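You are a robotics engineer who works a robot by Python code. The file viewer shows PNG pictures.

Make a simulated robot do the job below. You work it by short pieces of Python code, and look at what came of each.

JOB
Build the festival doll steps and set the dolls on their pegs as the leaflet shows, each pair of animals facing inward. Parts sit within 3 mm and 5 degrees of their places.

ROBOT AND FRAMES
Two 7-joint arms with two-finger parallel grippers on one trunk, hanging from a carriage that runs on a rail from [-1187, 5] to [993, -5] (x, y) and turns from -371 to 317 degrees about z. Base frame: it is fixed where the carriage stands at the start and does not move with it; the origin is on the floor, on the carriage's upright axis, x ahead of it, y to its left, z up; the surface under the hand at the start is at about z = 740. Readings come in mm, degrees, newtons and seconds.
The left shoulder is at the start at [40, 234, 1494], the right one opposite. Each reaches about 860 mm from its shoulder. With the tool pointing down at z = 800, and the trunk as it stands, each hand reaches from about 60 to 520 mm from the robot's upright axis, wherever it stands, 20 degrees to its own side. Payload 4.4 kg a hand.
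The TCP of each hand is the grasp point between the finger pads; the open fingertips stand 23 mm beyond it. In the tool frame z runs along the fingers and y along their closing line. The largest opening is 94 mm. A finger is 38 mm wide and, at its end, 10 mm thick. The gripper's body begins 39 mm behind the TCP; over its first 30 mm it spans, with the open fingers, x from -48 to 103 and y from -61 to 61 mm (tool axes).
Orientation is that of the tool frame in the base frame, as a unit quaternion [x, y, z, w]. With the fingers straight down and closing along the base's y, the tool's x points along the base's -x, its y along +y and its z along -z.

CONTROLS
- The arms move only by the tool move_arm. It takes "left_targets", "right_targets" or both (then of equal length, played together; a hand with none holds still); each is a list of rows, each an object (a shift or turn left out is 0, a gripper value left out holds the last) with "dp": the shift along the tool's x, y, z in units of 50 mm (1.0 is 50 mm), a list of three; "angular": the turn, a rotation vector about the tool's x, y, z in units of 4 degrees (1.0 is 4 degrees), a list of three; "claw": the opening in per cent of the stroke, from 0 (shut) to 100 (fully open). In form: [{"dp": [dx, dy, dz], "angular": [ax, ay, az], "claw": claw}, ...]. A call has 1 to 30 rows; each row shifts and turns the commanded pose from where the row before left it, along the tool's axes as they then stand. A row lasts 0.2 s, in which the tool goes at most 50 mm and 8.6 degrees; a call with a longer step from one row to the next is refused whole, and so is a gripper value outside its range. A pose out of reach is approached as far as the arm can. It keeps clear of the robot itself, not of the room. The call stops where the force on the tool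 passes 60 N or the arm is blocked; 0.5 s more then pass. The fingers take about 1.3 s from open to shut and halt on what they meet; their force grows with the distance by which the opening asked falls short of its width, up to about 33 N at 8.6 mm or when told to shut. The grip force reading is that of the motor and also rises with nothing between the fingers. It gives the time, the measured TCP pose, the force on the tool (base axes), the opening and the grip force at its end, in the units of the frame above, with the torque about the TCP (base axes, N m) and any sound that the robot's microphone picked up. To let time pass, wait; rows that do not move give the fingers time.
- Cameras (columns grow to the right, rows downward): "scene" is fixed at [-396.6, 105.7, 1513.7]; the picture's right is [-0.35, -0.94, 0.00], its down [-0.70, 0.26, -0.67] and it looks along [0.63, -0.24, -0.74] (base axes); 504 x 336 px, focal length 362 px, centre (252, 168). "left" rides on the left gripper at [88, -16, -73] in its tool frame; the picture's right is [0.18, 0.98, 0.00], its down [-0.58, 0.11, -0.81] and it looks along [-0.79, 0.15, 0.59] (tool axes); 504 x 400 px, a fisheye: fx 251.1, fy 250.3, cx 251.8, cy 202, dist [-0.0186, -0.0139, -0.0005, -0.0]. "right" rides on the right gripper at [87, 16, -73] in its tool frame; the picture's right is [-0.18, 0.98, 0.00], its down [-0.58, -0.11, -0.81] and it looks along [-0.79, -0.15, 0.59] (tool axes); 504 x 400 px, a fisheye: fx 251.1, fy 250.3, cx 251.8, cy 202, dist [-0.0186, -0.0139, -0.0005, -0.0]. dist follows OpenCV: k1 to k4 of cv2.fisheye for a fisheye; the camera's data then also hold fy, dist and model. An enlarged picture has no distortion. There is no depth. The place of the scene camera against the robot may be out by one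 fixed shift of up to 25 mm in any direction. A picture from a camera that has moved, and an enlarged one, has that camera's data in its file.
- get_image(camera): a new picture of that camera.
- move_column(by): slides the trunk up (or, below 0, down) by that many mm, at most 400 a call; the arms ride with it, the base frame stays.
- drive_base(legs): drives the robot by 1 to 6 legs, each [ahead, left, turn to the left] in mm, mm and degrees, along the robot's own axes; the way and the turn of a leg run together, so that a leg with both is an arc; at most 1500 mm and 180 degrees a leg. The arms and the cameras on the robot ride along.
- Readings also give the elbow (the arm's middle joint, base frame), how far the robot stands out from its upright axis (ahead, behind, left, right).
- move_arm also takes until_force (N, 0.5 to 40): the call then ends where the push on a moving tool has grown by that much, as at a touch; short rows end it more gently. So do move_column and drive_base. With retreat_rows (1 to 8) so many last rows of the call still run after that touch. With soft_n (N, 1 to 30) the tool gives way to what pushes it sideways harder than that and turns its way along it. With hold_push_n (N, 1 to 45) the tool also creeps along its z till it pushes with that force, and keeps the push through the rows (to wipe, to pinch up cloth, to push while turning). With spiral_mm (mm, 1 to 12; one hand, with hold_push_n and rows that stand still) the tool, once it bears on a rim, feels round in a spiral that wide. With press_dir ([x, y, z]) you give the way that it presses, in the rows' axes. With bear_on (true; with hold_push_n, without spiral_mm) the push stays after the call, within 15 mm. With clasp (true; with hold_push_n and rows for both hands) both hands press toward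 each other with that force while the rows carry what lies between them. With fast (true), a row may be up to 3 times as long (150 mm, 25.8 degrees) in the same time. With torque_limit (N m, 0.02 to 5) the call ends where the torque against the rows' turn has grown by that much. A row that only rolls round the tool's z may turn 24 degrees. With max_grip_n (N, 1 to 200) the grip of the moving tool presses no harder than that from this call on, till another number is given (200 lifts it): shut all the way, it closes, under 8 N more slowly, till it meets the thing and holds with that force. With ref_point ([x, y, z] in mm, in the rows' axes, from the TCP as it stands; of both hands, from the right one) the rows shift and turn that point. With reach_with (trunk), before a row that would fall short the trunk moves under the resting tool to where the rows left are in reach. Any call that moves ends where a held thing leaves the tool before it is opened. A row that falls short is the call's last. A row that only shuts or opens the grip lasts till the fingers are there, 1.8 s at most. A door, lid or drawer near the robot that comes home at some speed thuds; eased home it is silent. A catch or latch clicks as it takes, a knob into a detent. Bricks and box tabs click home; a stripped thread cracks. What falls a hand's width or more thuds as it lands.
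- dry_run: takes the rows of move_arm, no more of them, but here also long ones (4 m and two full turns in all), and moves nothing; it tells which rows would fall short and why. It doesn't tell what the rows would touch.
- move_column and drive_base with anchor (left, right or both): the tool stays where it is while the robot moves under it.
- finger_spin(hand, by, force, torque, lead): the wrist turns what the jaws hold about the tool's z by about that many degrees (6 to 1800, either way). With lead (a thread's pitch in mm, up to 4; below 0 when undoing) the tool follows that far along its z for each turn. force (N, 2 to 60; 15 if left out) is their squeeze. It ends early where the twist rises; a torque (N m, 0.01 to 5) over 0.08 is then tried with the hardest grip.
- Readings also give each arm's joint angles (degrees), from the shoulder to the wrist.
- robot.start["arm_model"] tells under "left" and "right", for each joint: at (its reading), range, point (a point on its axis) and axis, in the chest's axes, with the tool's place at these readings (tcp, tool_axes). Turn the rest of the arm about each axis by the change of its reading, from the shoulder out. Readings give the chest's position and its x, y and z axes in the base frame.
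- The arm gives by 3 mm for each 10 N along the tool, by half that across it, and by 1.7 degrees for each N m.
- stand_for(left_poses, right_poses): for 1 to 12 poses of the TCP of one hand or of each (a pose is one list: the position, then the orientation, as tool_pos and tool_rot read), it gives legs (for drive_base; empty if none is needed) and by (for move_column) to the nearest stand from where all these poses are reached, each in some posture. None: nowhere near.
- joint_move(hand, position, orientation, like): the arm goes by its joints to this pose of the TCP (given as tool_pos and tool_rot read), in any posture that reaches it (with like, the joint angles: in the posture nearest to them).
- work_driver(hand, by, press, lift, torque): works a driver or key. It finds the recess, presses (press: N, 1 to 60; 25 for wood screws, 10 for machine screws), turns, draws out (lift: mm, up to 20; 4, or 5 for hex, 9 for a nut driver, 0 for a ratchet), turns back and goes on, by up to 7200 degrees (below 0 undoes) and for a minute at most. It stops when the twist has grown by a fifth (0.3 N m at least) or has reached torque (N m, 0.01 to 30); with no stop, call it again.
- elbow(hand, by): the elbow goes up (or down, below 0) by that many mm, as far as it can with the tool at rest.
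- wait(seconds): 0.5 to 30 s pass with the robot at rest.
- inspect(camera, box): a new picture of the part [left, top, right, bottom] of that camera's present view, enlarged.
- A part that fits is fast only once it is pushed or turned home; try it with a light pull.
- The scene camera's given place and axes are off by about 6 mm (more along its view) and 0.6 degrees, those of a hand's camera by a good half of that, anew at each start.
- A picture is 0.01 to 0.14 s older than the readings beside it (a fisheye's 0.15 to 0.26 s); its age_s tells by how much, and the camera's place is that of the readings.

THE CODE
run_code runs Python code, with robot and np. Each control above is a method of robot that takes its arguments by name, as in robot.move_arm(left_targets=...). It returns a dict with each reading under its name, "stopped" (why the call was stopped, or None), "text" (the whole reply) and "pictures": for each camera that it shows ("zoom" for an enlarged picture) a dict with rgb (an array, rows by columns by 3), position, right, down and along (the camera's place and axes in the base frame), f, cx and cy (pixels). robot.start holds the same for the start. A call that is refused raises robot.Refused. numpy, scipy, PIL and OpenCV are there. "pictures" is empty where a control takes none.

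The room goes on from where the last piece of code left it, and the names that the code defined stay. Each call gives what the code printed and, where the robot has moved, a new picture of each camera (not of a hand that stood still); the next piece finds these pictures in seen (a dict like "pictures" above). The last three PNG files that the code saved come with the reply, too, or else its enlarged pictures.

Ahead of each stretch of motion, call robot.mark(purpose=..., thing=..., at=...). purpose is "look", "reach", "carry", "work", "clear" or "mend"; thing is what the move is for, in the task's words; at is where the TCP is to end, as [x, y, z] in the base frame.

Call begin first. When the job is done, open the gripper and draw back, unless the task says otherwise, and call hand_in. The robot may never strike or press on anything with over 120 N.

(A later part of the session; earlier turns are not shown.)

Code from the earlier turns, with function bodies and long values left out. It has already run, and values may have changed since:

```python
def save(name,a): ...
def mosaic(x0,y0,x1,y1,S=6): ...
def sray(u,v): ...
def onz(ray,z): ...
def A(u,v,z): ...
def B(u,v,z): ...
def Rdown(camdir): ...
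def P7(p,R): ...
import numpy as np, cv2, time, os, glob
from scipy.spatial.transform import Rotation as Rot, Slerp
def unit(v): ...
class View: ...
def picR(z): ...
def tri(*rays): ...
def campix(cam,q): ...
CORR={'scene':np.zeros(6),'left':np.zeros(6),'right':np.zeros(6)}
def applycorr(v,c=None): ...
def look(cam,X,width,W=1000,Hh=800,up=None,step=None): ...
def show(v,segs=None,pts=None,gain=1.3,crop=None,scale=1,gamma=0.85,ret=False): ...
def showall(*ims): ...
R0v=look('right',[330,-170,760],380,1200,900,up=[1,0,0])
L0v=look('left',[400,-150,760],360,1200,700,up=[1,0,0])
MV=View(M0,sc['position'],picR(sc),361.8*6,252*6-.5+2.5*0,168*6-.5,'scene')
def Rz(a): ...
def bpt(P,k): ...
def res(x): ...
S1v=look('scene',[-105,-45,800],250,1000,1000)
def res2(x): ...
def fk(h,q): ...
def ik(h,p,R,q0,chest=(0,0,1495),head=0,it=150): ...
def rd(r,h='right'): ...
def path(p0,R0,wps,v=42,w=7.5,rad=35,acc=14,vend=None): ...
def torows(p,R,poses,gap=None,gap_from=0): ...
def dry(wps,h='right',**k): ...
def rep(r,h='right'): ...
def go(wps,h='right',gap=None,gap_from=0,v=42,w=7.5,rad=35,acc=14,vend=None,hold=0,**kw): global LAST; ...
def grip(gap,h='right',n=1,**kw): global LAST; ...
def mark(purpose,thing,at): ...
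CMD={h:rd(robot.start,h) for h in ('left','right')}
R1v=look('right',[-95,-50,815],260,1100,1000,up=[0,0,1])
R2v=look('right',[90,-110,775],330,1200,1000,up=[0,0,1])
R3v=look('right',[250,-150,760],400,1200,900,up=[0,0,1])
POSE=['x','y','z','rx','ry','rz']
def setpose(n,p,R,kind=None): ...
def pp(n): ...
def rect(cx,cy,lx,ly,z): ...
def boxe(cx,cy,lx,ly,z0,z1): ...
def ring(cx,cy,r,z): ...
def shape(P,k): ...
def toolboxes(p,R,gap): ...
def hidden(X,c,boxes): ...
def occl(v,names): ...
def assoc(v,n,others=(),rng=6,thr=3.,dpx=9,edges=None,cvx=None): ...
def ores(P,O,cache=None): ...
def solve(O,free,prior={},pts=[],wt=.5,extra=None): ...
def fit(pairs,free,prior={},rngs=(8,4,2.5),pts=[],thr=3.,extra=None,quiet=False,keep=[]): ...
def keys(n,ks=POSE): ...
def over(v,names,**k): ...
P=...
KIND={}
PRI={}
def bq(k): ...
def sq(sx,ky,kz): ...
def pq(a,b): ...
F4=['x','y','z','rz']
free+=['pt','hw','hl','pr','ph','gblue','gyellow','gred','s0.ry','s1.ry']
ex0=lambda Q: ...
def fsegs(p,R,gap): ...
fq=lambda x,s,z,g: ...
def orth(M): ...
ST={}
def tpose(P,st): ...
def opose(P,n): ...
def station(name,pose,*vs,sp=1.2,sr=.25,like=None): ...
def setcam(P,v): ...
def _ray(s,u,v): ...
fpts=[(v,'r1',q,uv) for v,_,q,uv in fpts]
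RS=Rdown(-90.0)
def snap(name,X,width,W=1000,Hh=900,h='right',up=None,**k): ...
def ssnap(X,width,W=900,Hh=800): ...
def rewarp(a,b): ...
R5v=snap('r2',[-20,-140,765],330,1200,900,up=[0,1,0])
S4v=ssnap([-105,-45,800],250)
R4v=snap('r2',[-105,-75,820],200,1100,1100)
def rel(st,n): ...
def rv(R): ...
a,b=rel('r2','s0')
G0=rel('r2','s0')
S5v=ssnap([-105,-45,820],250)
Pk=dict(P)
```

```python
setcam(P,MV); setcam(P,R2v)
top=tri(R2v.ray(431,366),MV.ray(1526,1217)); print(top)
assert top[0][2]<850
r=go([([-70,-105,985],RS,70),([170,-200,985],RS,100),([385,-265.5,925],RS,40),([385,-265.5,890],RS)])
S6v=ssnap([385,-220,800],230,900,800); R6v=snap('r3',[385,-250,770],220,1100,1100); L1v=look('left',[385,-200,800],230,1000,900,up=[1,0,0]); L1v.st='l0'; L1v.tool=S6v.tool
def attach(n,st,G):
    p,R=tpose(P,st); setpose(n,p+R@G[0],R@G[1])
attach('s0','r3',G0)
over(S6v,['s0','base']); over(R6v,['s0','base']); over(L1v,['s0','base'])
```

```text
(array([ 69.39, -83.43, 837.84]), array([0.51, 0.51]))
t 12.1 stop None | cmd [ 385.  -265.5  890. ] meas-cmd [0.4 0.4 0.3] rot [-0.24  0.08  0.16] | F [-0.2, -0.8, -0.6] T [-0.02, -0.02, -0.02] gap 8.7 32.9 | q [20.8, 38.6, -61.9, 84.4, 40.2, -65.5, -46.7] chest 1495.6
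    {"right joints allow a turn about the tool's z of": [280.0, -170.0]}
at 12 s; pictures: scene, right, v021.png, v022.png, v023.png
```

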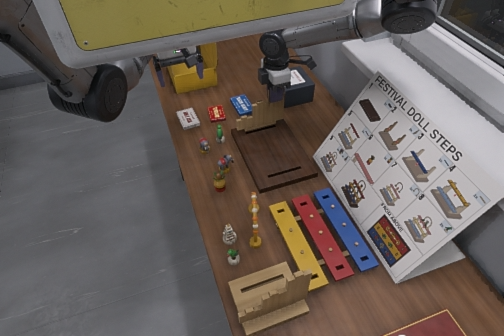

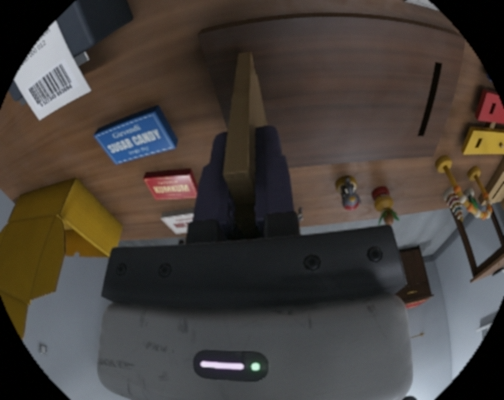

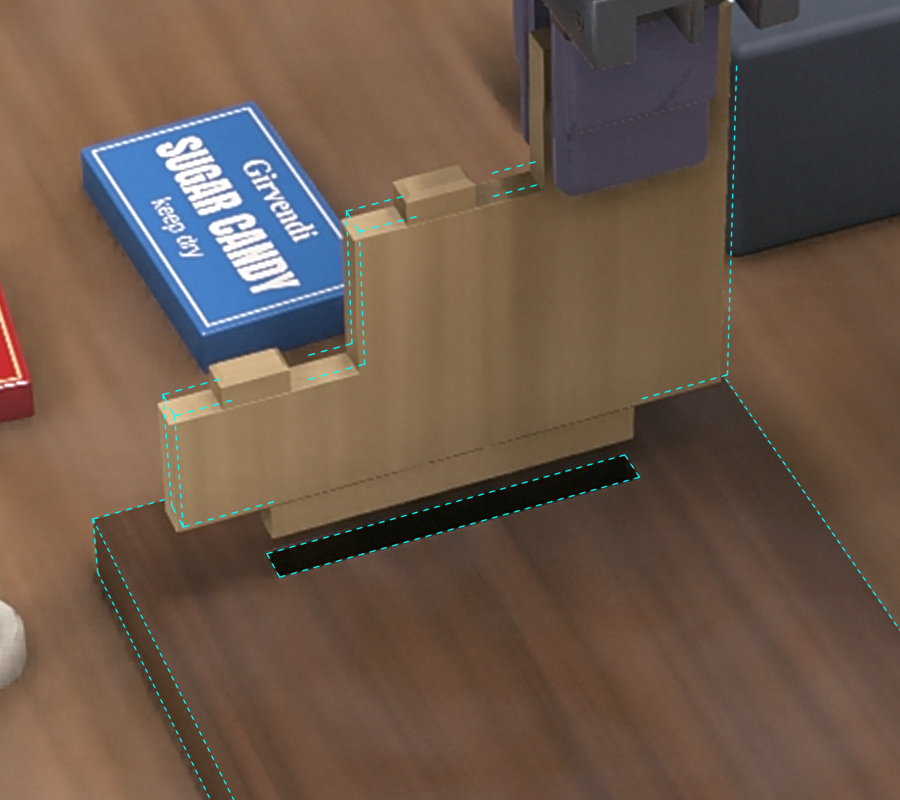

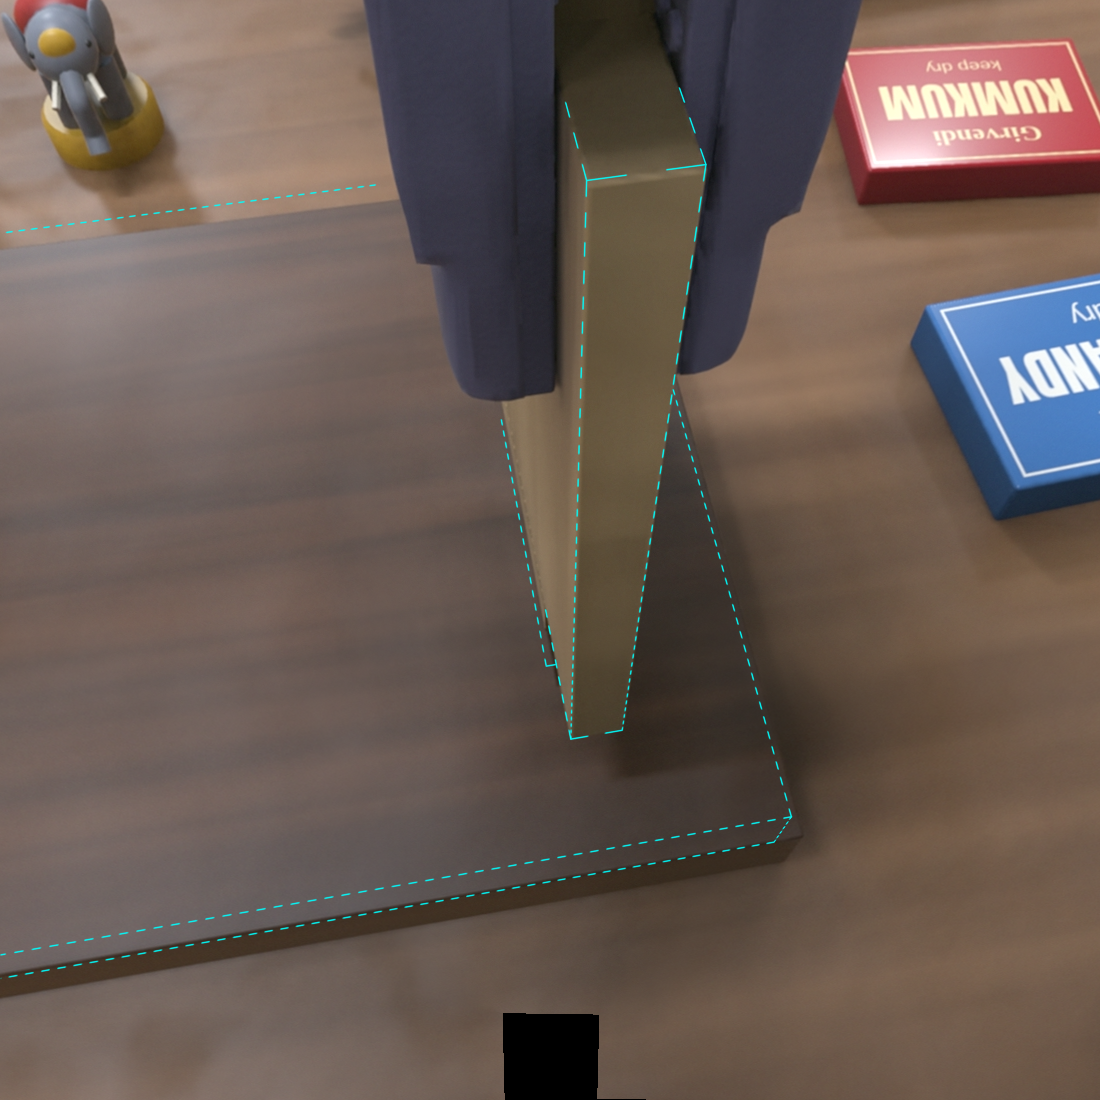

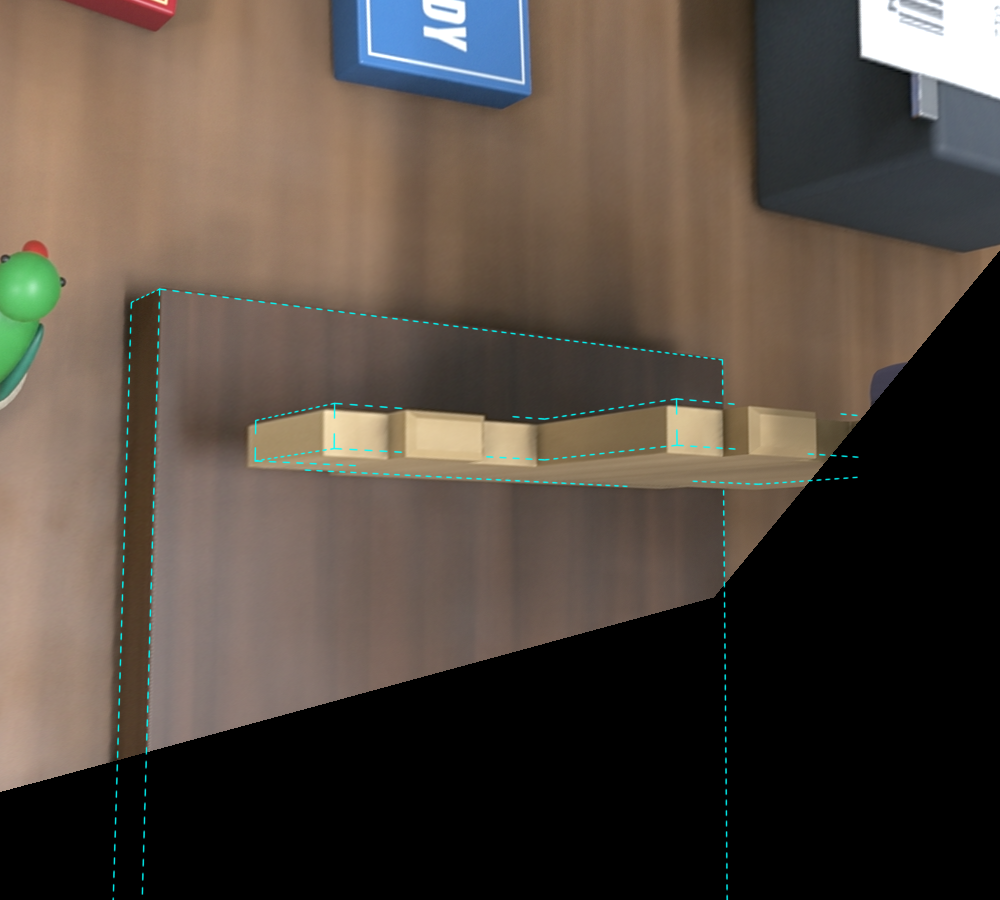

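```python
R7v=snap('r3',[290,-225,760],300,1200,900,up=[0,1,0])
solve([],keys('r3'),PRI,[(R6v,'base',bq(('c',1,-1,0)),(802,836))])
O=fit([(R6v,['base'],['s0']),(R7v,['base'],['s0'])],keys('r3'),PRI,rngs=(14,8,4,2.5),thr=2)
attach('s0','r3',G0); print(pp('s0'))
PRI['h1']=(36,1.5)
pairs3=[(R6v,['s0','base']),(R7v,['base'],['s0']),(S6v,['s0','base']),(L1v,['s0','base'])]
O=fit(pairs3,keys('r3')+keys('s0')+['h1','run','rise']+keys('l0'),PRI,rngs=(6,4,2.5),thr=2)
def place(n,q):
    p,R=opose(P,n); return p+R@np.array(q,float),R
def err(n,tg):
    p,R=opose(P,n); return np.r_[p-tg[0],rv(R@tg[1].T)]
print('err',err('s0',place('base',[95,0,0])), rel('r3','s0')[0], tpose(P,'r3')[0])
over(R7v,['s0','base'],scale=.8); over(S6v,['s0','base'],crop=(100,150,800,620))
```

```text
r3.x=-1.96(0.21) r3.y=1.99(0.12) r3.z=0.54(0.27) r3.rx=0.76(0.07) r3.ry=0.00(0.07) r3.rz=0.21(0.03)
  fit [('base', 262, 0.51), ('base', 472, 0.43)]
[ 382.42 -217.32  787.99    0.64    0.13    0.36]
r3.x=-2.05(0.21) r3.y=1.86(0.10) r3.z=0.48(0.24) r3.rx=0.82(0.06) r3.ry=-0.04(0.06) r3.rz=0.20(0.03) s0.x=382.74(0.13) s0.y=-218.20(0.12) s0.z=786.91(0.22) s0.rx=0.08(0.09) s0.ry=0.28(0.07) s0.rz=0.09(0.09) h1=35.57(0.25) run=50.05(0.06) rise=42.50(0.18) l0.x=-0.74(0.51) l0.y=0.56(0.29) l0.z=-0.12(0.47) l0.rx=-0.06(0.08) l0.ry=0.14(0.09) l0.rz=-0.03(0.08)
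  fit [('s0', 174, 0.32), ('base', 240, 0.47), ('base', 452, 0.36), ('s0', 183, 0.37), ('base', 199, 0.31), ('s0', 119, 0.31), ('base', 171, 0.39)]
err [-2.47  2.59 26.95  0.08  0.28  0.33] [-43.99   0.26 104.32] [ 383.35 -263.24  890.78]
at 12 s; pictures: v024.png, v025.png
```

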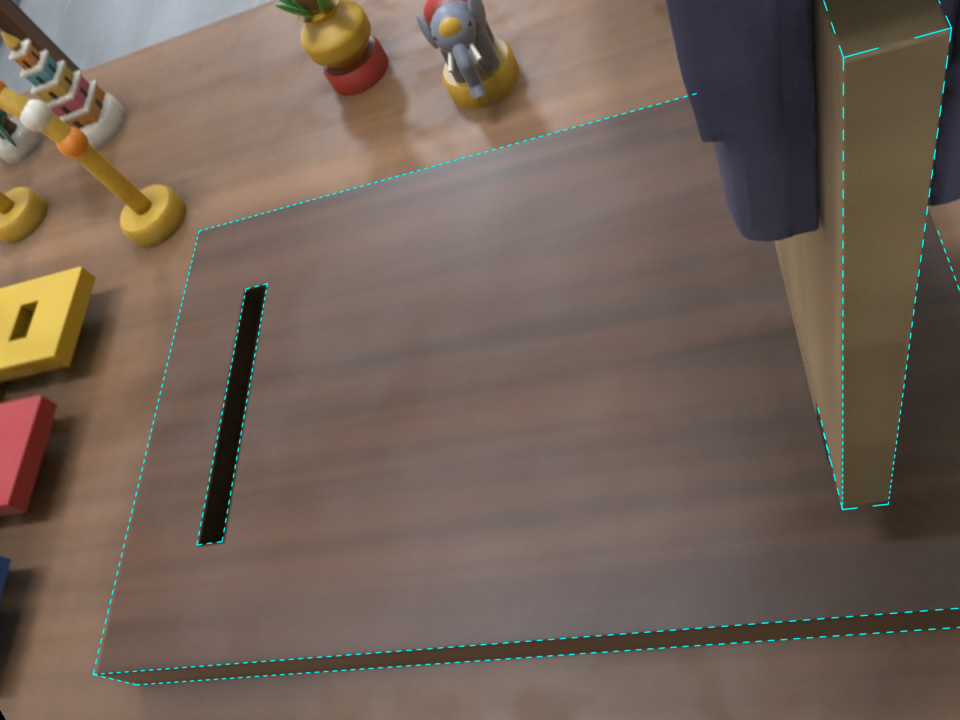

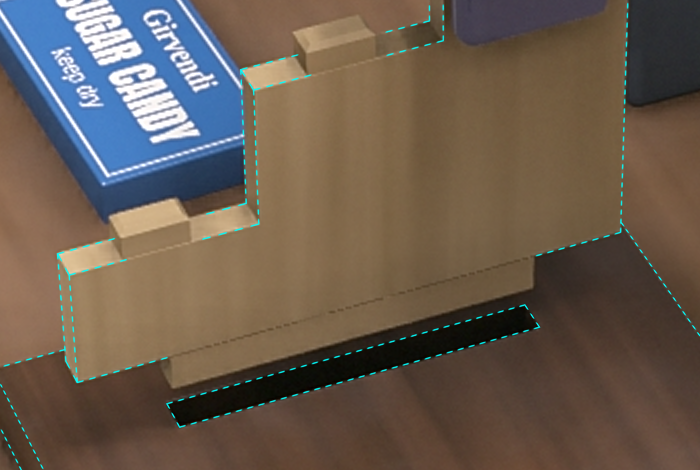

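```python
def clone(new,old,src=None):
    for k in POSE: P[new+'.'+k]=(src or P)[old+'.'+k]
    KIND[new]=KIND[old]
clone('s0c','s0'); clone('s0b','s0',Pk); clone('s1b','s1',Pk); KIND['s0b']='side'
setpose('s0a',[-84.52,-43.22,761],-.35,'side'); setpose('s1a',[-144.65,-43.16,761],-.25,'side')
ala=['base','s0a','s1a','Y','R','B']
GP=[(MV,['base','Y','R','B'],['s0a','s1a']),(S1v,['s0a','s1a']),(R0v,['base']),(L0v,['base']),(R1v,['s0a','s1a','Y']),(R2v,['base','Y','R','B']),(R3v,['base']),
 (R4v,['s0b','s1b','Y']),(R5v,['Y','R','base']),(S4v,['s0b']),(R6v,['s0c','base']),(R7v,['base','Y','R'],['s0c']),(S6v,['s0c','base']),(L1v,['s0c','base'])]
GF=[k for k in free if k[:3] not in('s0.','s1.')]+['fo']+sum([keys(n,F4+['ry']) for n in('s0a','s1a','s1b')],[])+keys('s0b')+keys('s0c')+keys('r2')+keys('r3')
def relQ(Q,st,n):
    p,R=tpose(Q,st); q,M=opose(Q,n); return np.r_[R.T@(q-p),rv(RS@R.T@M)]
def gex(Q):
    a,b=relQ(Q,'r2','s0b'),relQ(Q,'r3','s0c')
    return np.r_[np.array([Q['Y.z']-Q['R.z'],Q['B.z']-Q['R.z'],Q['s0a.z']-Q['s1a.z'],Q['s1b.z']-Q['s1a.z']])/.05,(Q['s0b.z']-Q['s0a.z'])/.3,(a-b)/.1,b[[1,4,5]]/.15]
t=time.time()
O=fit(GP,GF+['scene.f','right.f','left.f'],PRI,rngs=(5,3,2.5),extra=gex,pts=fpts,thr=2); print(time.time()-t)
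print('err',err('s0c',place('base',[95,0,0])), relQ(P,'r3','s0c'))
```

```text
L=259.87(0.13) W=176.37(0.13) T=19.56(0.11) S=190.02(0.08) sl=101.15(0.27) sw=9.47(0.10) run=50.15(0.05) h1=35.78(0.24) rise=42.63(0.12) th=8.84(0.03) pl=240.06(0.12) pw=46.13(0.05) base.x=291.54(0.65) base.y=-221.25(0.70) base.z=759.83(0.71) base.rz=-0.20(0.11) Y.x=-18.62(0.65) Y.y=-157.94(0.71) Y.z=761.06(0.71) Y.rz=-0.18(0.11) R.x=-18.89(0.66) R.y=-222.23(0.71) R.z=761.05(0.71) R.rz=-0.16(0.11) B.x=-19.16(0.69) B.y=-286.63(0.72) B.z=761.06(0.71) B.rz=-0.19(0.11) scene.x=21.16(1.37) scene.y=-4.73(0.98) scene.z=-8.84(1.76) scene.rx=0.03(0.04) scene.ry=-0.90(0.08) scene.rz=0.12(0.08) left.x=2.66(1.38) left.y=0.31(1.35) left.z=-2.43(1.36) left.rx=0.27(0.22) left.ry=-0.00(0.22) left.rz=-0.03(0.21) right.x=-0.13(0.25) right.y=-1.77(0.32) right.z=-5.25(0.47) right.rx=-0.55(0.12) right.ry=-0.41(0.09) right.rz=0.03(0.10) r0.x=-0.66(0.92) r0.y=-1.05(0.81) r0.z=-0.28(0.80) r0.rx=0.22(0.13) r0.ry=0.10(0.16) r0.rz=0.27(0.11) l0.x=-0.36(1.12) l0.y=0.37(1.12) l0.z=0.27(1.12) l0.rx=-0.06(0.21) l0.ry=0.13(0.21) l0.rz=-0.02(0.21) r1.x=2.36(0.67) r1.y=-0.80(0.73) r1.z=-0.07(0.65) r1.rx=-0.51(0.13) r1.ry=0.11(0.09) r1.rz=-0.56(0.11) pt=8.94(0.16) hw=9.82(0.16) hl=19.08(0.18) pr=3.90(0.06) ph=7.22(0.25) gblue=58.13(0.22) gyellow=31.98(0.11) gred=50.03(0.13) fo=1.05(0.13) s0a.x=-82.89(0.71) s0a.y=-44.18(0.77) s0a.z=759.64(0.76) s0a.rz=-0.45(0.12) s0a.ry=-0.11(0.09) s1a.x=-143.02(0.72) s1a.y=-44.04(0.83) s1a.z=759.64(0.76) s1a.rz=-0.31(0.13) s1a.ry=0.12(0.09) s1b.x=-147.66(0.72) s1b.y=-44.11(0.86) s1b.z=759.65(0.77) s1b.rz=0.37(0.13) s1b.ry=-1.19(0.10) s0b.x=-87.59(0.70) s0b.y=-44.55(0.79) s0b.z=759.08(0.76) s0b.rx=-0.11(0.09) s0b.ry=0.34(0.07) s0b.rz=0.13(0.12) s0c.x=384.14(0.66) s0c.y=-218.87(0.78) s0c.z=786.89(0.73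) s0c.rx=0.00(0.08) s0c.ry=0.29(0.07) s0c.rz=0.18(0.11) r2.x=-0.72(0.67) r2.y=0.51(0.75) r2.z=-1.03(0.64) r2.rx=0.20(0.13) r2.ry=-0.05(0.09) r2.rz=0.07(0.11) r3.x=-0.56(0.68) r3.y=1.09(0.76) r3.z=1.06(0.65) r3.rx=0.40(0.13) r3.ry=0.14(0.10) r3.rz=0.13(0.11) scene.f=-0.43(0.18) right.f=0.55(0.11) left.f=0.17(0.28)
  fit [('base', 340, 0.14), ('Y', 243, 0.11), ('R', 311, 0.14), ('B', 313, 0.14), ('s0a', 148, 0.64), ('s1a', 152, 0.23), ('base', 322, 0.27), ('base', 198, 0.53), ('s0a', 133, 0.61), ('s1a', 137, 0.39), ('Y', 98, 0.12), ('base', 219, 0.6), ('Y', 271, 0.12), ('R', 222, 0.36), ('B', 39, 0.24), ('base', 232, 0.56), ('s0b', 109, 0.41), ('s1b', 219, 0.32), ('Y', 75, 0.29), ('Y', 335, 0.14), ('R', 201, 0.39), ('base', 79, 0.38), ('s0b', 88, 0.38), ('s0c', 167, 0.4), ('base', 245, 0.31), ('base', 464, 0.27), ('Y', 66, 0.56), ('R', 41, 0.68), ('s0c', 181, 0.47), ('base', 201, 0.26), ('s0c', 119, 0.3), ('base', 172, 0.45)]
22.72308349609375
err [-2.4   2.72 27.06  0.01  0.29  0.38] [-44.85   0.07 104.59  -0.15   0.08  -0.12]
at 12 s; pictures: none, as the robot has not moved
```

```python
for c in CORR: CORR[c]=pp(c)
GO=O; clone('s0','s0c'); G0=rel('r3','s0')
setcam(P,S6v); p,d=S6v.ray(273,539); q,Q=opose(P,'s0'); o=Q.T@(p-q); dd=Q.T@d; print('tenon corner',o+dd*(-4.5-o[0])/dd[0]); p,d=S6v.ray(633,438); dd=Q.T@d; print(o+dd*(-4.5-o[0])/dd[0])
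def corrected(n,tg,dz=0,h='right',rot=(1,1,1)):
    q,Q=opose(P,n); D=Rot.from_rotvec(np.radians(rv(tg[1]@Q.T))*rot).as_matrix(); p,R=CMD[h]
    return tg[0]+[0,0,dz]+D@(p-q),D@R
_s=[10]
def newst(): _s[0]+=1; return 'r%d'%_s[0]
def predict(st,prev,prevcmd):
    p,R=tpose(P,prev); D=CMD['right'][1]@prevcmd[1].T; p=p+CMD['right'][0]-prevcmd[0]; R=D@R
    for k,a in zip(POSE,np.r_[p-ST[st][0],rv(R@ST[st][1].T)]): P[st+'.'+k]=float(a)
def gprior(st,n,G,sp=.1,sr=.1):
    def f(Q):
        p,R=tpose(Q,st); q,M=opose(Q,n); return np.r_[(R.T@(q-p)-G[0])/sp,rv(R.T@M@G[1].T)/sr]
    return f
def meas_side(n,sx,G,prev=None,rngs=(8,4,2.5)):
    st=newst(); tg=place('base',[sx*95,0,0])
    a=snap(st,tg[0]+[0,-30,10],220,1100,1100); b=snap(st,[290,-225,760],300,1200,900,up=[0,1,0]); s=ssnap(tg[0]+[0,0,40],230)
    if prev: predict(st,prev.st,prev.cmd)
    oth=[m for m in('s0','s1') if m!=n]
    fit([(a,['base'],[n]+oth),(b,['base'],[n]+oth)],keys(st),PRI,rngs=rngs,thr=2,quiet=True); attach(n,st,G)
    prs=[(a,[n,'base'],oth),(b,['base'],[n]+oth),(s,[n],oth)]; fr=keys(st)+keys(n); vs=[a,b,s]
    if sx>0:
        l=look('left',[385,-200,800],230,1000,900,up=[1,0,0]); station('l'+st,tpose(P,'l0'),l,sp=.2,sr=.03); l.tool=s.tool; prs.append((l,[n,'base'])); fr+=keys('l'+st); vs.append(l)
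    fit(prs,fr,PRI,rngs=(5,2.5),thr=2,extra=gprior(st,n,G)); print('ERR',err(n,tg)); return vs
clone('s1','s1b')
tg=place('base',[95,0,0])
r=go([corrected('s0',tg,17)],v=10,acc=5)
V=meas_side('s0',1,G0,R6v); showall(over(V[2],['s0','base'],crop=(100,150,800,620),ret=True),over(V[0],['s0','base'],crop=(400,350,850,900),ret=True))
```

```text
tenon corner [ -4.5   49.8  -11.25]
[ -4.5  -50.5  -10.95]
t 13.0 stop None | cmd [ 386.56 -268.22  879.94] meas-cmd [-1.16  2.32  0.36] rot [0.41 0.05 0.06] | F [0.0, 0.2, -1.5] T [-0.01, 0.0, 0.0] gap 8.7 33.4 | q [20.6, 37.8, -61.8, 81.9, 40.5, -63.6, -47.6] chest 1495.6
    {"right joints allow a turn about the tool's z of": [280.0, -170.0]}
r11.x=0.29(0.15) r11.y=-0.84(0.08) r11.z=0.72(0.15) r11.rx=0.03(0.04) r11.ry=0.19(0.04) r11.rz=0.17(0.02) s0.x=385.85(0.08) s0.y=-220.95(0.08) s0.z=776.77(0.12) s0.rx=0.31(0.06) s0.ry=0.06(0.05) s0.rz=-0.31(0.05) lr11.x=-0.03(0.13) lr11.y=-0.01(0.12) lr11.z=-0.06(0.18) lr11.rx=0.00(0.02) lr11.ry=0.01(0.03) lr11.rz=-0.01(0.03)
  fit [('s0', 163, 0.3), ('base', 236, 0.32), ('base', 453, 0.26), ('s0', 148, 0.72), ('s0', 123, 0.32), ('base', 175, 0.39)]
ERR [-0.69  0.64 16.94  0.31  0.06 -0.11]
at 13 s; pictures: scene, right, v026.png
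```

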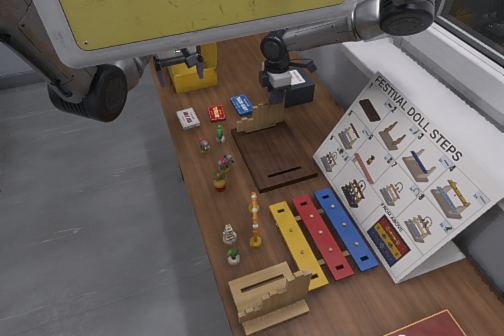

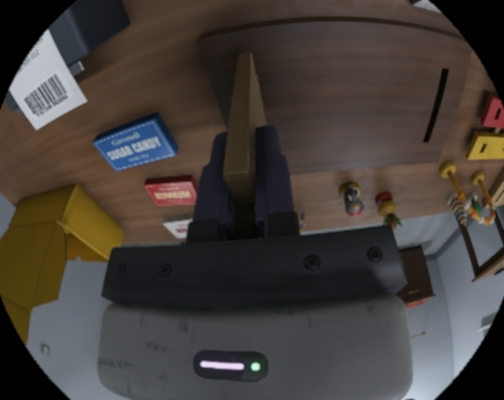

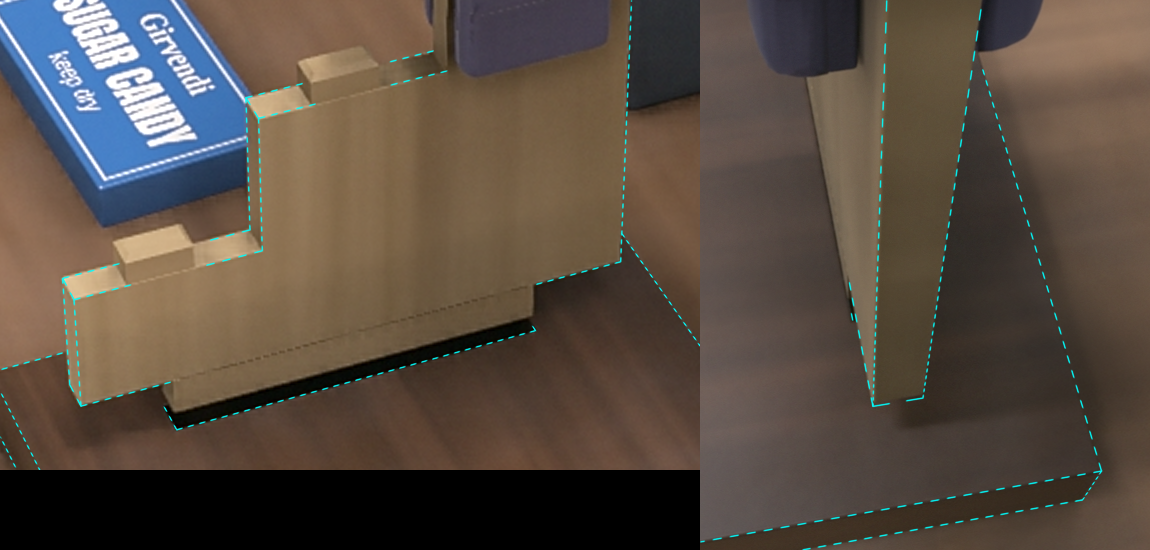

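```python
a=corrected('s0',tg,14,rot=(.5,0,0)); b=corrected('s0',tg,-2,rot=(.5,0,0))
r=go([a,b],v=4,acc=4,rad=2,until_force=8)
V=meas_side('s0',1,G0,V[0]); showall(over(V[2],['s0','base'],crop=(100,150,800,620),ret=True),over(V[0],['s0','base'],crop=(400,350,850,900),ret=True))
```

```text
t 14.4 stop None | cmd [ 387.25 -268.58  861.13] meas-cmd [ 0.55 -0.22  2.87] rot [0.08 0.21 0.22] | F [-1.6, 1.1, 5.4] T [-0.12, 0.11, -0.03] gap 8.7 33.4 | q [20.6, 36.1, -62.1, 78.1, 40.1, -61.6, -48.8] chest 1495.7
    {"right joints allow a turn about the tool's z of": [280.0, -160.0]}
r12.x=-1.29(0.13) r12.y=1.91(0.06) r12.z=-0.13(0.16) r12.rx=-0.04(0.05) r12.ry=-0.27(0.04) r12.rz=0.04(0.02) s0.x=387.24(0.08) s0.y=-222.23(0.08) s0.z=759.27(0.13) s0.rx=-0.24(0.06) s0.ry=-0.28(0.05) s0.rz=-0.30(0.05) lr12.x=-0.04(0.13) lr12.y=0.32(0.12) lr12.z=-0.14(0.17) lr12.rx=0.03(0.02) lr12.ry=0.00(0.03) lr12.rz=-0.01(0.02)
  fit [('s0', 141, 0.31), ('base', 243, 0.27), ('base', 468, 0.22), ('s0', 178, 0.75), ('s0', 112, 0.31), ('base', 207, 0.49)]
ERR [ 0.7  -0.64 -0.56 -0.24 -0.28 -0.1 ]
at 14 s; pictures: scene, right, v027.png
```

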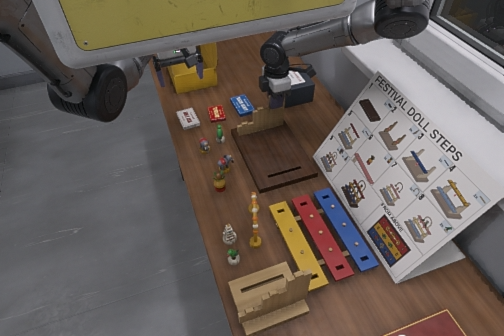

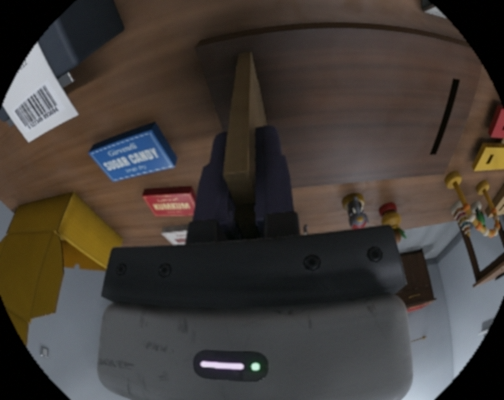

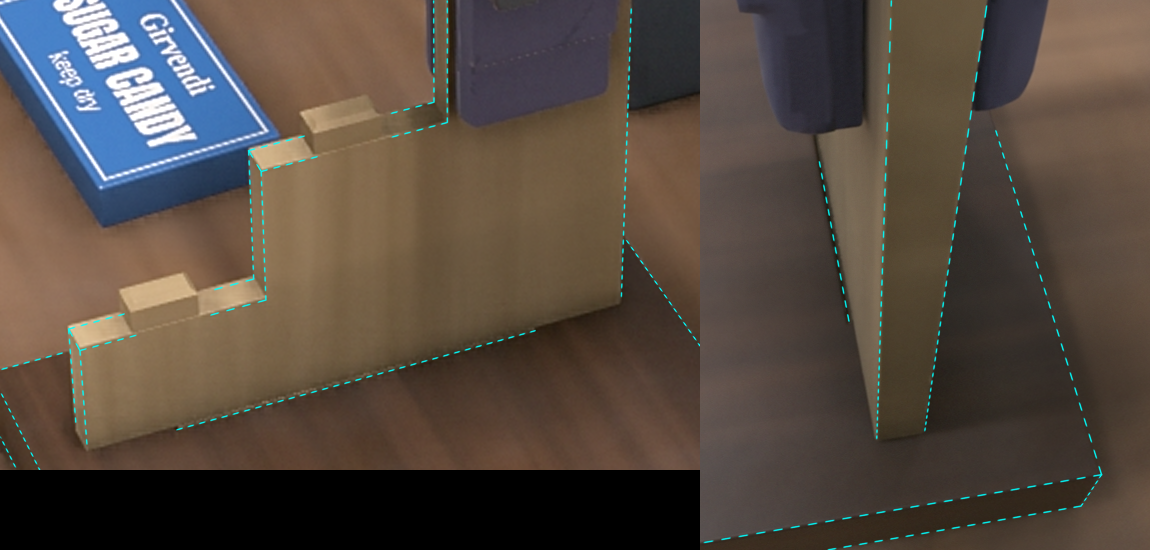

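```python
p,R=CMD['right']; mark('work','first stepped side',p)
r=go([(p+[-.4,.3,-4.5],R)],v=3,acc=4,hold=2)
r=go([(p+[-.4,.3,2.8],R)],v=4,acc=4,hold=3)
V=meas_side('s0',1,G0,V[0])
```

```text
t 15.5 stop None | cmd [ 386.85 -268.28  856.63] meas-cmd [ 1.35 -0.42  7.27] rot [0.16 0.29 0.22] | F [-2.3, -0.7, 19.7] T [-0.04, 0.28, 0.0] gap 8.7 33.1 | q [20.6, 36.0, -62.2, 77.9, 40.2, -61.8, -48.9] chest 1495.7
    {'left_mean force': [-0.38, 0.04, -0.1], 'right_mean force': [-2.83, 0.01, 19.72], "right joints allow a turn about the tool's z of": [280.0, -160.0]}
t 16.8 stop None | cmd [ 386.85 -268.28  863.93] meas-cmd [-0.15 -0.02  1.27] rot [0.08 0.05 0.05] | F [-0.3, -0.1, -0.1] T [0.0, -0.05, 0.01] gap 8.7 33.3 | q [20.5, 36.2, -62.1, 78.3, 39.8, -61.6, -48.6] chest 1495.5
    {'left_mean force': [-0.15, -0.03, -0.22], 'right_mean force': [-0.05, 0.02, -0.23], "right joints allow a turn about the tool's z of": [280.0, -160.0]}
r13.x=-0.63(0.11) r13.y=1.25(0.06) r13.z=-2.26(0.15) r13.rx=0.14(0.04) r13.ry=-0.09(0.04) r13.rz=0.19(0.02) s0.x=386.72(0.07) s0.y=-221.98(0.08) s0.z=758.45(0.13) s0.rx=-0.07(0.06) s0.ry=-0.19(0.05) s0.rz=-0.31(0.05) lr13.x=-0.00(0.12) lr13.y=-0.06(0.12) lr13.z=0.03(0.18) lr13.rx=-0.01(0.02) lr13.ry=0.00(0.03) lr13.rz=-0.00(0.02)
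  fit [('s0', 136, 0.37), ('base', 252, 0.3), ('base', 470, 0.22), ('s0', 153, 0.64), ('s0', 112, 0.42), ('base', 207, 0.29)]
ERR [ 0.18 -0.39 -1.38 -0.07 -0.19 -0.11]
at 17 s; pictures: scene, 294_zoom.png, 295_zoom.png, 296_zoom.png
```

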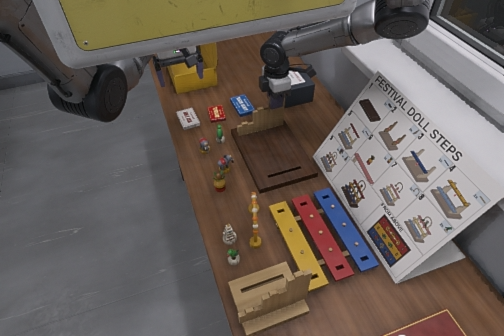

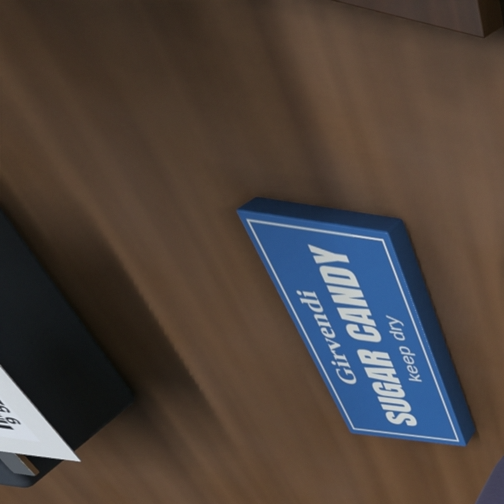

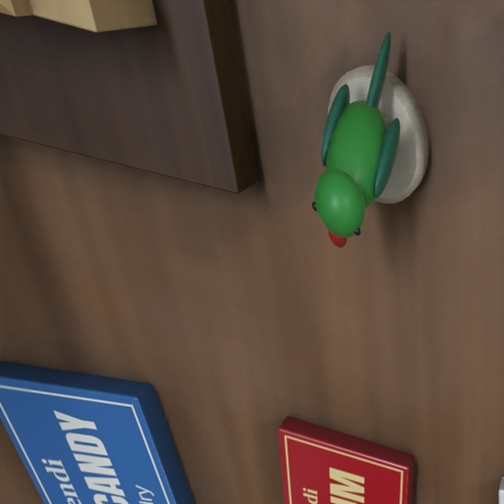

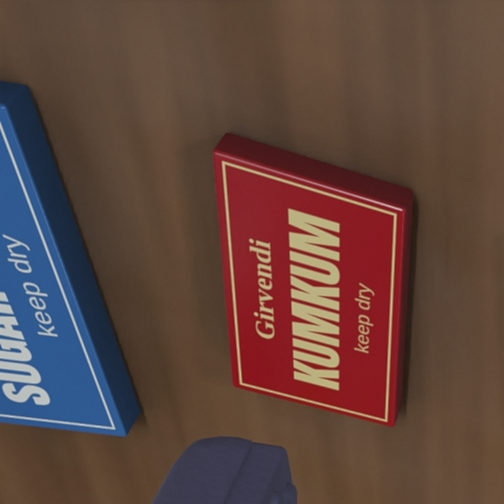

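```python
showall(over(V[2],['s0','base'],crop=(130,250,480,620),scale=2,ret=True),over(V[3],['s0','base'],crop=(100,300,900,560),ret=True))
s=ssnap(tg[0]+[0,30,15],130); show(s,gain=1.7)
```

```text
at 17 s; pictures: v028.png, v029.png
```

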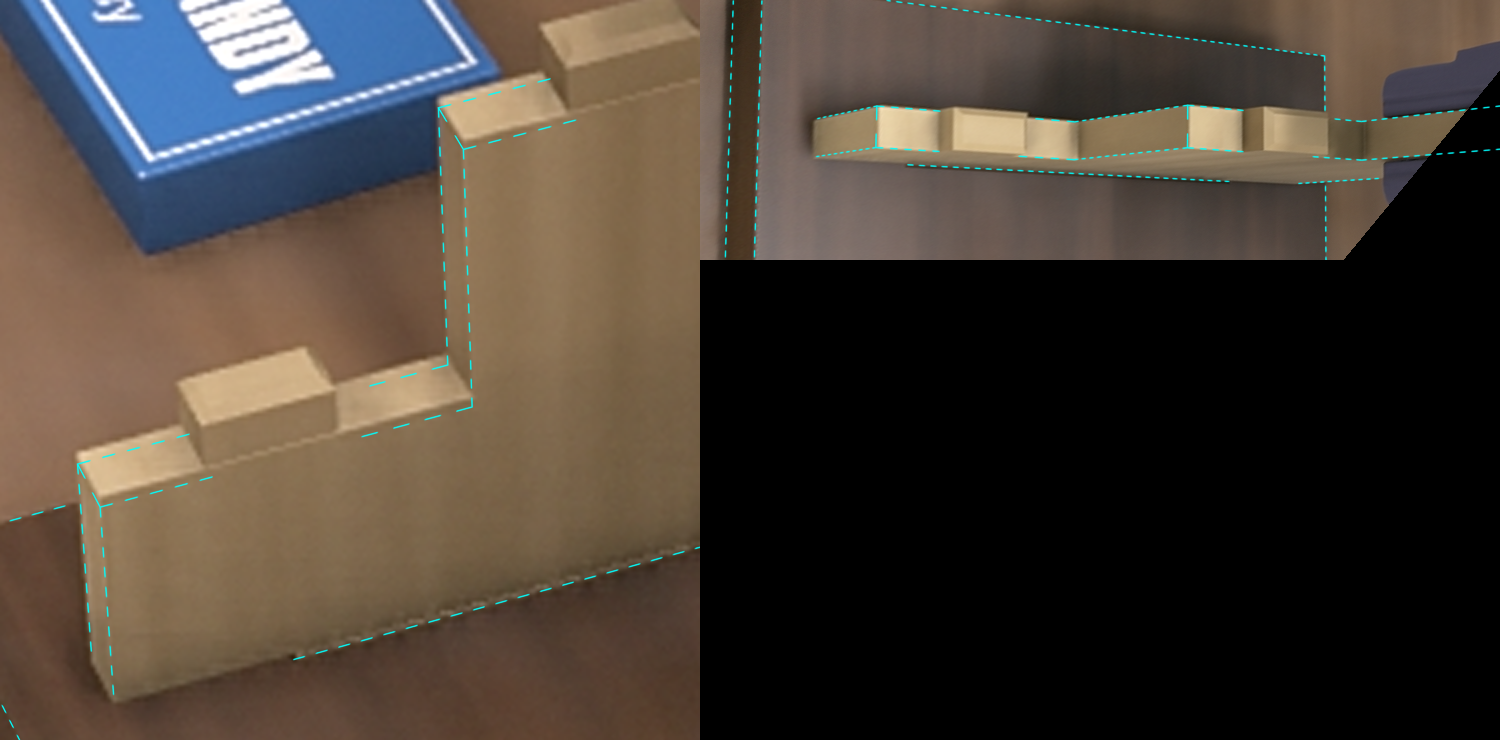

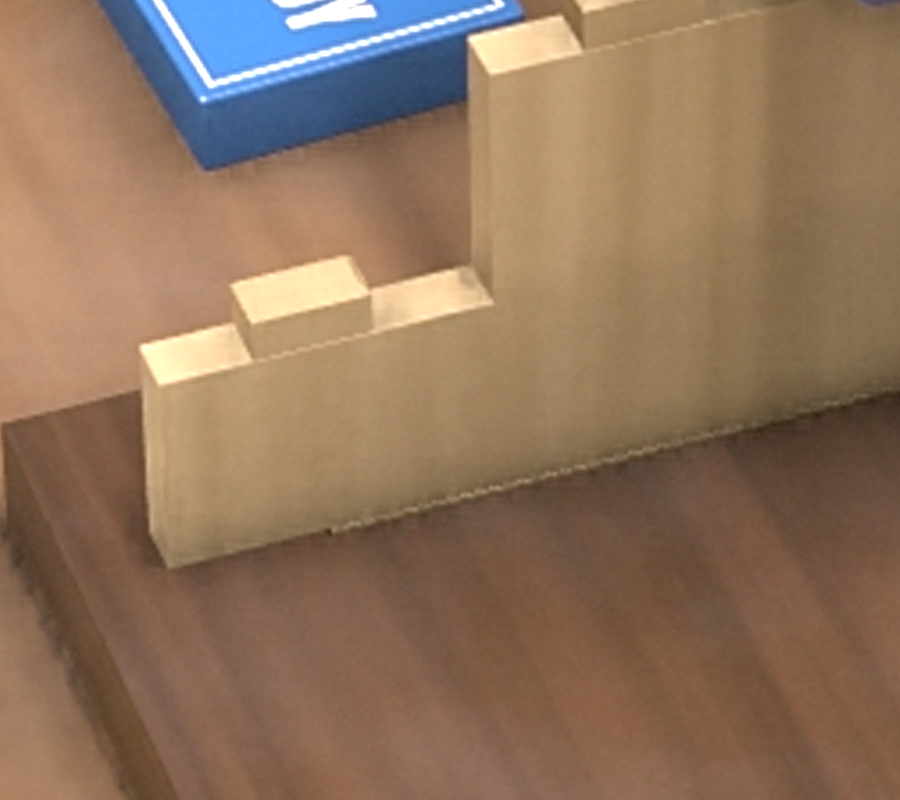

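```python
s=ssnap([-140,-45,810],230); O=fit([(s,['s1'])],keys('s1',['x','y','rz','ry']),{},rngs=(12,6,3))
p,R=CMD['right']; mark('carry','first stepped side',p-[0,0,1.4])
r=go([(p-[0,0,1.4],R)],v=4,acc=6)
mark('clear','first stepped side',p+[0,0,70])
r=grip(30)
q,Q=opose(P,'s1'); g=q+Q@[0,-45,104]; print(g)
RS1=Rdown(-90+P['s1.rz'])
mark('reach','second stepped side',g)
r=go([(p+[0,0,85],R,32),([g[0],g[1],950],RS1,35),(g+[0,0,12],RS1)],acc=12,vend=7)
st=newst(); a=snap(st,[-140,-85,810],200,1000,1100); b=snap(st,[-50,-150,765],300,1100,800,up=[0,1,0]); s=ssnap([-140,-55,830],230)
over(a,['s1','Y'],scale=.8); over(s,['s1'],segs=fsegs(*s.tool),scale=.8)
```

```text
s1.x=-148.13(0.27) s1.y=-43.96(0.11) s1.rz=0.38(0.14) s1.ry=0.31(0.20)
  fit [('s1', 140, 0.4)]
t 17.1 stop None | cmd [ 386.85 -268.28  862.53] meas-cmd [-0.15 -0.02  2.67] rot [0.08 0.05 0.05] | F [-0.6, 0.8, -0.5] T [-0.04, -0.01, -0.01] gap 8.7 33.0 | q [20.5, 36.2, -62.1, 78.3, 39.9, -61.6, -48.6] chest 1495.6
    {"right joints allow a turn about the tool's z of": [280.0, -160.0]}
t 18.1 stop None | cmd [ 386.85 -268.28  862.53] meas-cmd [ 0.05 -0.22  0.47] rot [0.08 0.05 0.05] | F [0.6, -0.2, 0.0] T [-0.03, 0.02, -0.01] gap 29.7 0.1 | q [20.5, 36.1, -62.2, 78.1, 39.9, -61.5, -48.7] chest 1495.6
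    {'left_mean force': [-0.32, 0.22, -0.05], 'right_mean force': [-0.17, 0.09, 0.52], "right joints allow a turn about the tool's z of": [280.0, -160.0]}
[-147.27  -89.78  863.29]
t 23.0 stop None | cmd [-147.27  -89.78  875.29] meas-cmd [ 0.87 -1.92  0.71] rot [ 0.16  0.16 -0.22] | F [0.2, 0.1, -0.8] T [0.02, 0.0, 0.01] gap 29.7 0.0 | q [-25.3, 27.9, -85.7, 96.6, -24.9, -68.9, 5.1] chest 1495.6
    {"right joints allow a turn about the tool's z of": [230.0, -220.0]}
at 23 s; pictures: scene, right, v030.png, v031.png
```

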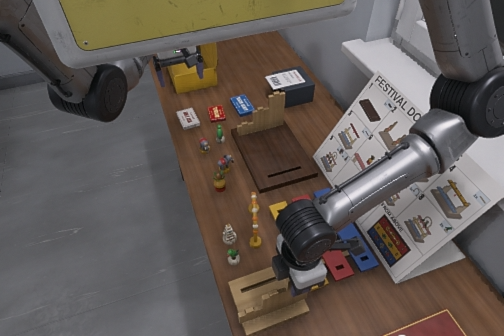

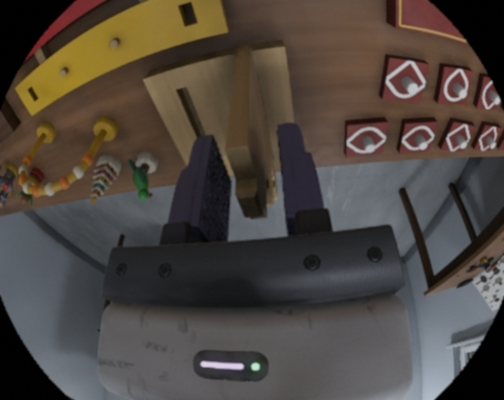

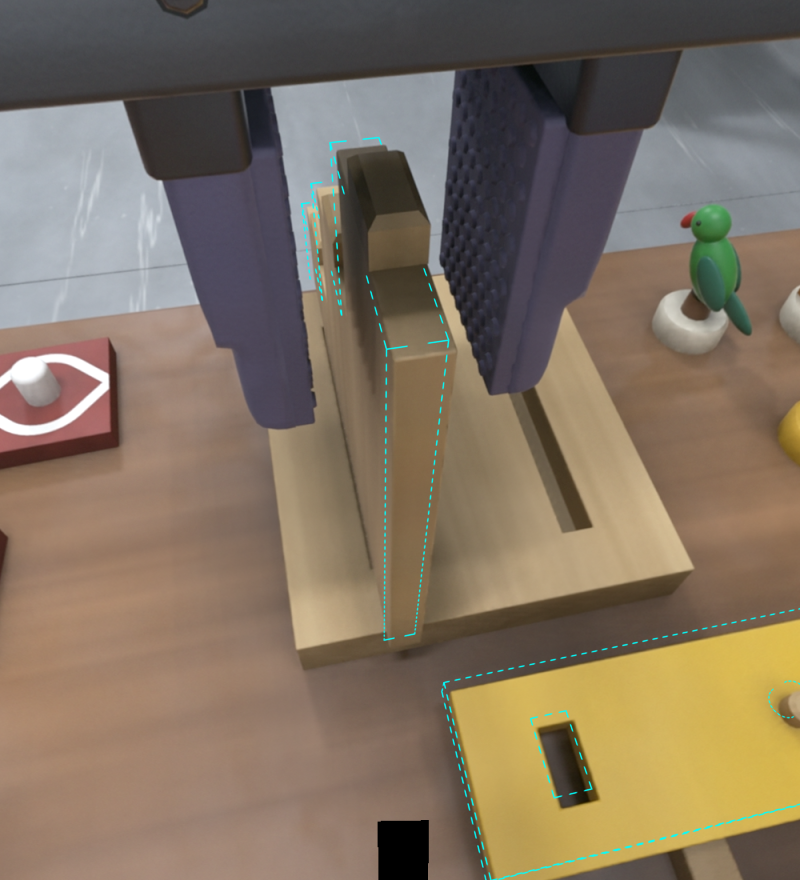

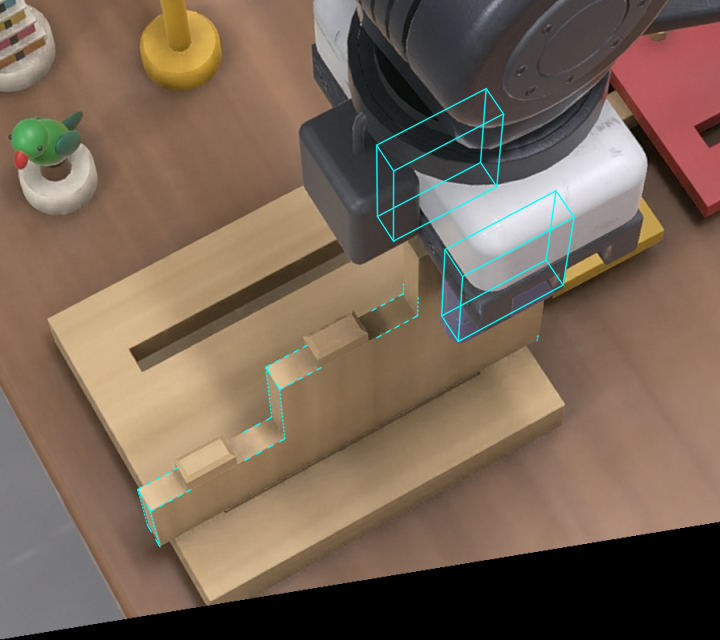

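```python
O=fit([(a,['s1','Y']),(b,['Y','R'],['s1'])],keys(st),PRI,rngs=(18,10,5,2.5))
O=fit([(a,['s1','Y']),(b,['Y','R'],['s1']),(s,['s1'])],keys(st)+keys('s1',['x','y','rz','ry']),PRI,rngs=(5,2.5))
print(tpose(P,st)[0],relQ(P,st,'s1'))
def tcorr(st,p,R=None,k=1.):
    # command that brings the true tool to p (and R), from the measured station st
    q,Q=tpose(P,st); c,C=CMD['right']
    return c+(np.array(p)-q), C if R is None else Rot.from_rotvec(np.radians(rv(R@Q.T))*k).as_matrix()@C
e=relQ(P,st,'s1'); assert abs(e[1])<2.5 and abs(e[0]+45)<3 and abs(e[2]-116)<3
q,Q=opose(P,'s1'); g=q+Q@[0,-45,104]
r=go([tcorr(st,g)],v=12,acc=6,gap=18)
r=grip(0)
a0=a; st=newst(); a=snap(st,[-140,-85,810],200,1000,1100); b=snap(st,[-50,-150,765],300,1100,800,up=[0,1,0]); s=ssnap([-140,-55,830],230); predict(st,a0.st,a0.cmd)
O=fit([(a,['Y'],['s1']),(b,['Y','R'],['s1'])],keys(st),PRI,rngs=(12,6,2.5))
O=fit([(a,['s1','Y']),(b,['Y','R'],['s1']),(s,['s1'])],keys(st)+keys('s1',['x','y','rz','ry']),PRI,rngs=(10,5,2.5)); print(relQ(P,st,'s1')); G1=rel(st,'s1')
over(a,['s1','Y'],scale=.7)
```

```text
r14.x=-0.74(0.04) r14.y=2.61(0.13) r14.z=-0.08(0.14) r14.rx=0.01(0.06) r14.ry=0.20(0.03) r14.rz=0.19(0.02)
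  fit [('s1', 178, 0.39), ('Y', 185, 0.23), ('Y', 371, 0.22), ('R', 243, 0.59)]
r14.x=-1.00(0.10) r14.y=2.68(0.15) r14.z=-0.34(0.18) r14.rx=-0.01(0.07) r14.ry=0.06(0.05) r14.rz=0.17(0.02) s1.x=-147.99(0.10) s1.y=-44.11(0.11) s1.rz=0.33(0.05) s1.ry=0.09(0.08)
  fit [('s1', 165, 0.37), ('Y', 185, 0.2), ('Y', 371, 0.23), ('R', 246, 0.53), ('s1', 79, 0.46)]
[-147.4   -89.02  875.66] [-44.6   -0.12 116.14   0.3   -0.13  -0.  ]
t 23.9 stop None | cmd [-147.43  -90.68  862.91] meas-cmd [-0.27 -1.72  1.29] rot [ 0.08  0.08 -0.22] | F [-0.1, -0.3, -0.3] T [-0.02, -0.02, 0.05] gap 17.5 0.0 | q [-25.0, 27.2, -85.5, 94.1, -24.8, -67.2, 5.6] chest 1495.6
    {"right joints allow a turn about the tool's z of": [230.0, -220.0]}
t 24.9 stop None | cmd [-147.43  -90.68  862.91] meas-cmd [-0.07 -1.52  1.29] rot [ 0.16  0.   -0.22] | F [0.5, -0.1, 0.0] T [0.02, 0.01, -0.02] gap 8.9 33.0 | q [-25.0, 27.2, -85.4, 94.1, -24.8, -67.2, 5.6] chest 1495.6
    {'left_mean force': [-0.11, -0.05, 0.0], 'right_mean force': [0.07, 0.1, -0.02], "right joints allow a turn about the tool's z of": [230.0, -220.0]}
r15.x=-0.47(0.11) r15.y=1.71(0.26) r15.z=-0.57(0.30) r15.rx=-0.05(0.13) r15.ry=0.10(0.07) r15.rz=0.15(0.02)
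  fit [('Y', 162, 0.17), ('Y', 367, 0.14), ('R', 212, 0.44)]
r15.x=-0.44(0.10) r15.y=1.75(0.21) r15.z=-0.58(0.27) r15.rx=-0.07(0.10) r15.ry=0.12(0.06) r15.rz=0.15(0.02) s1.x=-148.32(0.11) s1.y=-44.17(0.12) s1.rz=0.07(0.07) s1.ry=0.08(0.10)
  fit [('s1', 99, 0.35), ('Y', 162, 0.18), ('Y', 367, 0.14), ('R', 212, 0.45), ('s1', 70, 0.48)]
[-46.12  -0.09 104.04   0.36  -0.04  -0.24]
at 25 s; pictures: scene, right, v032.png
```

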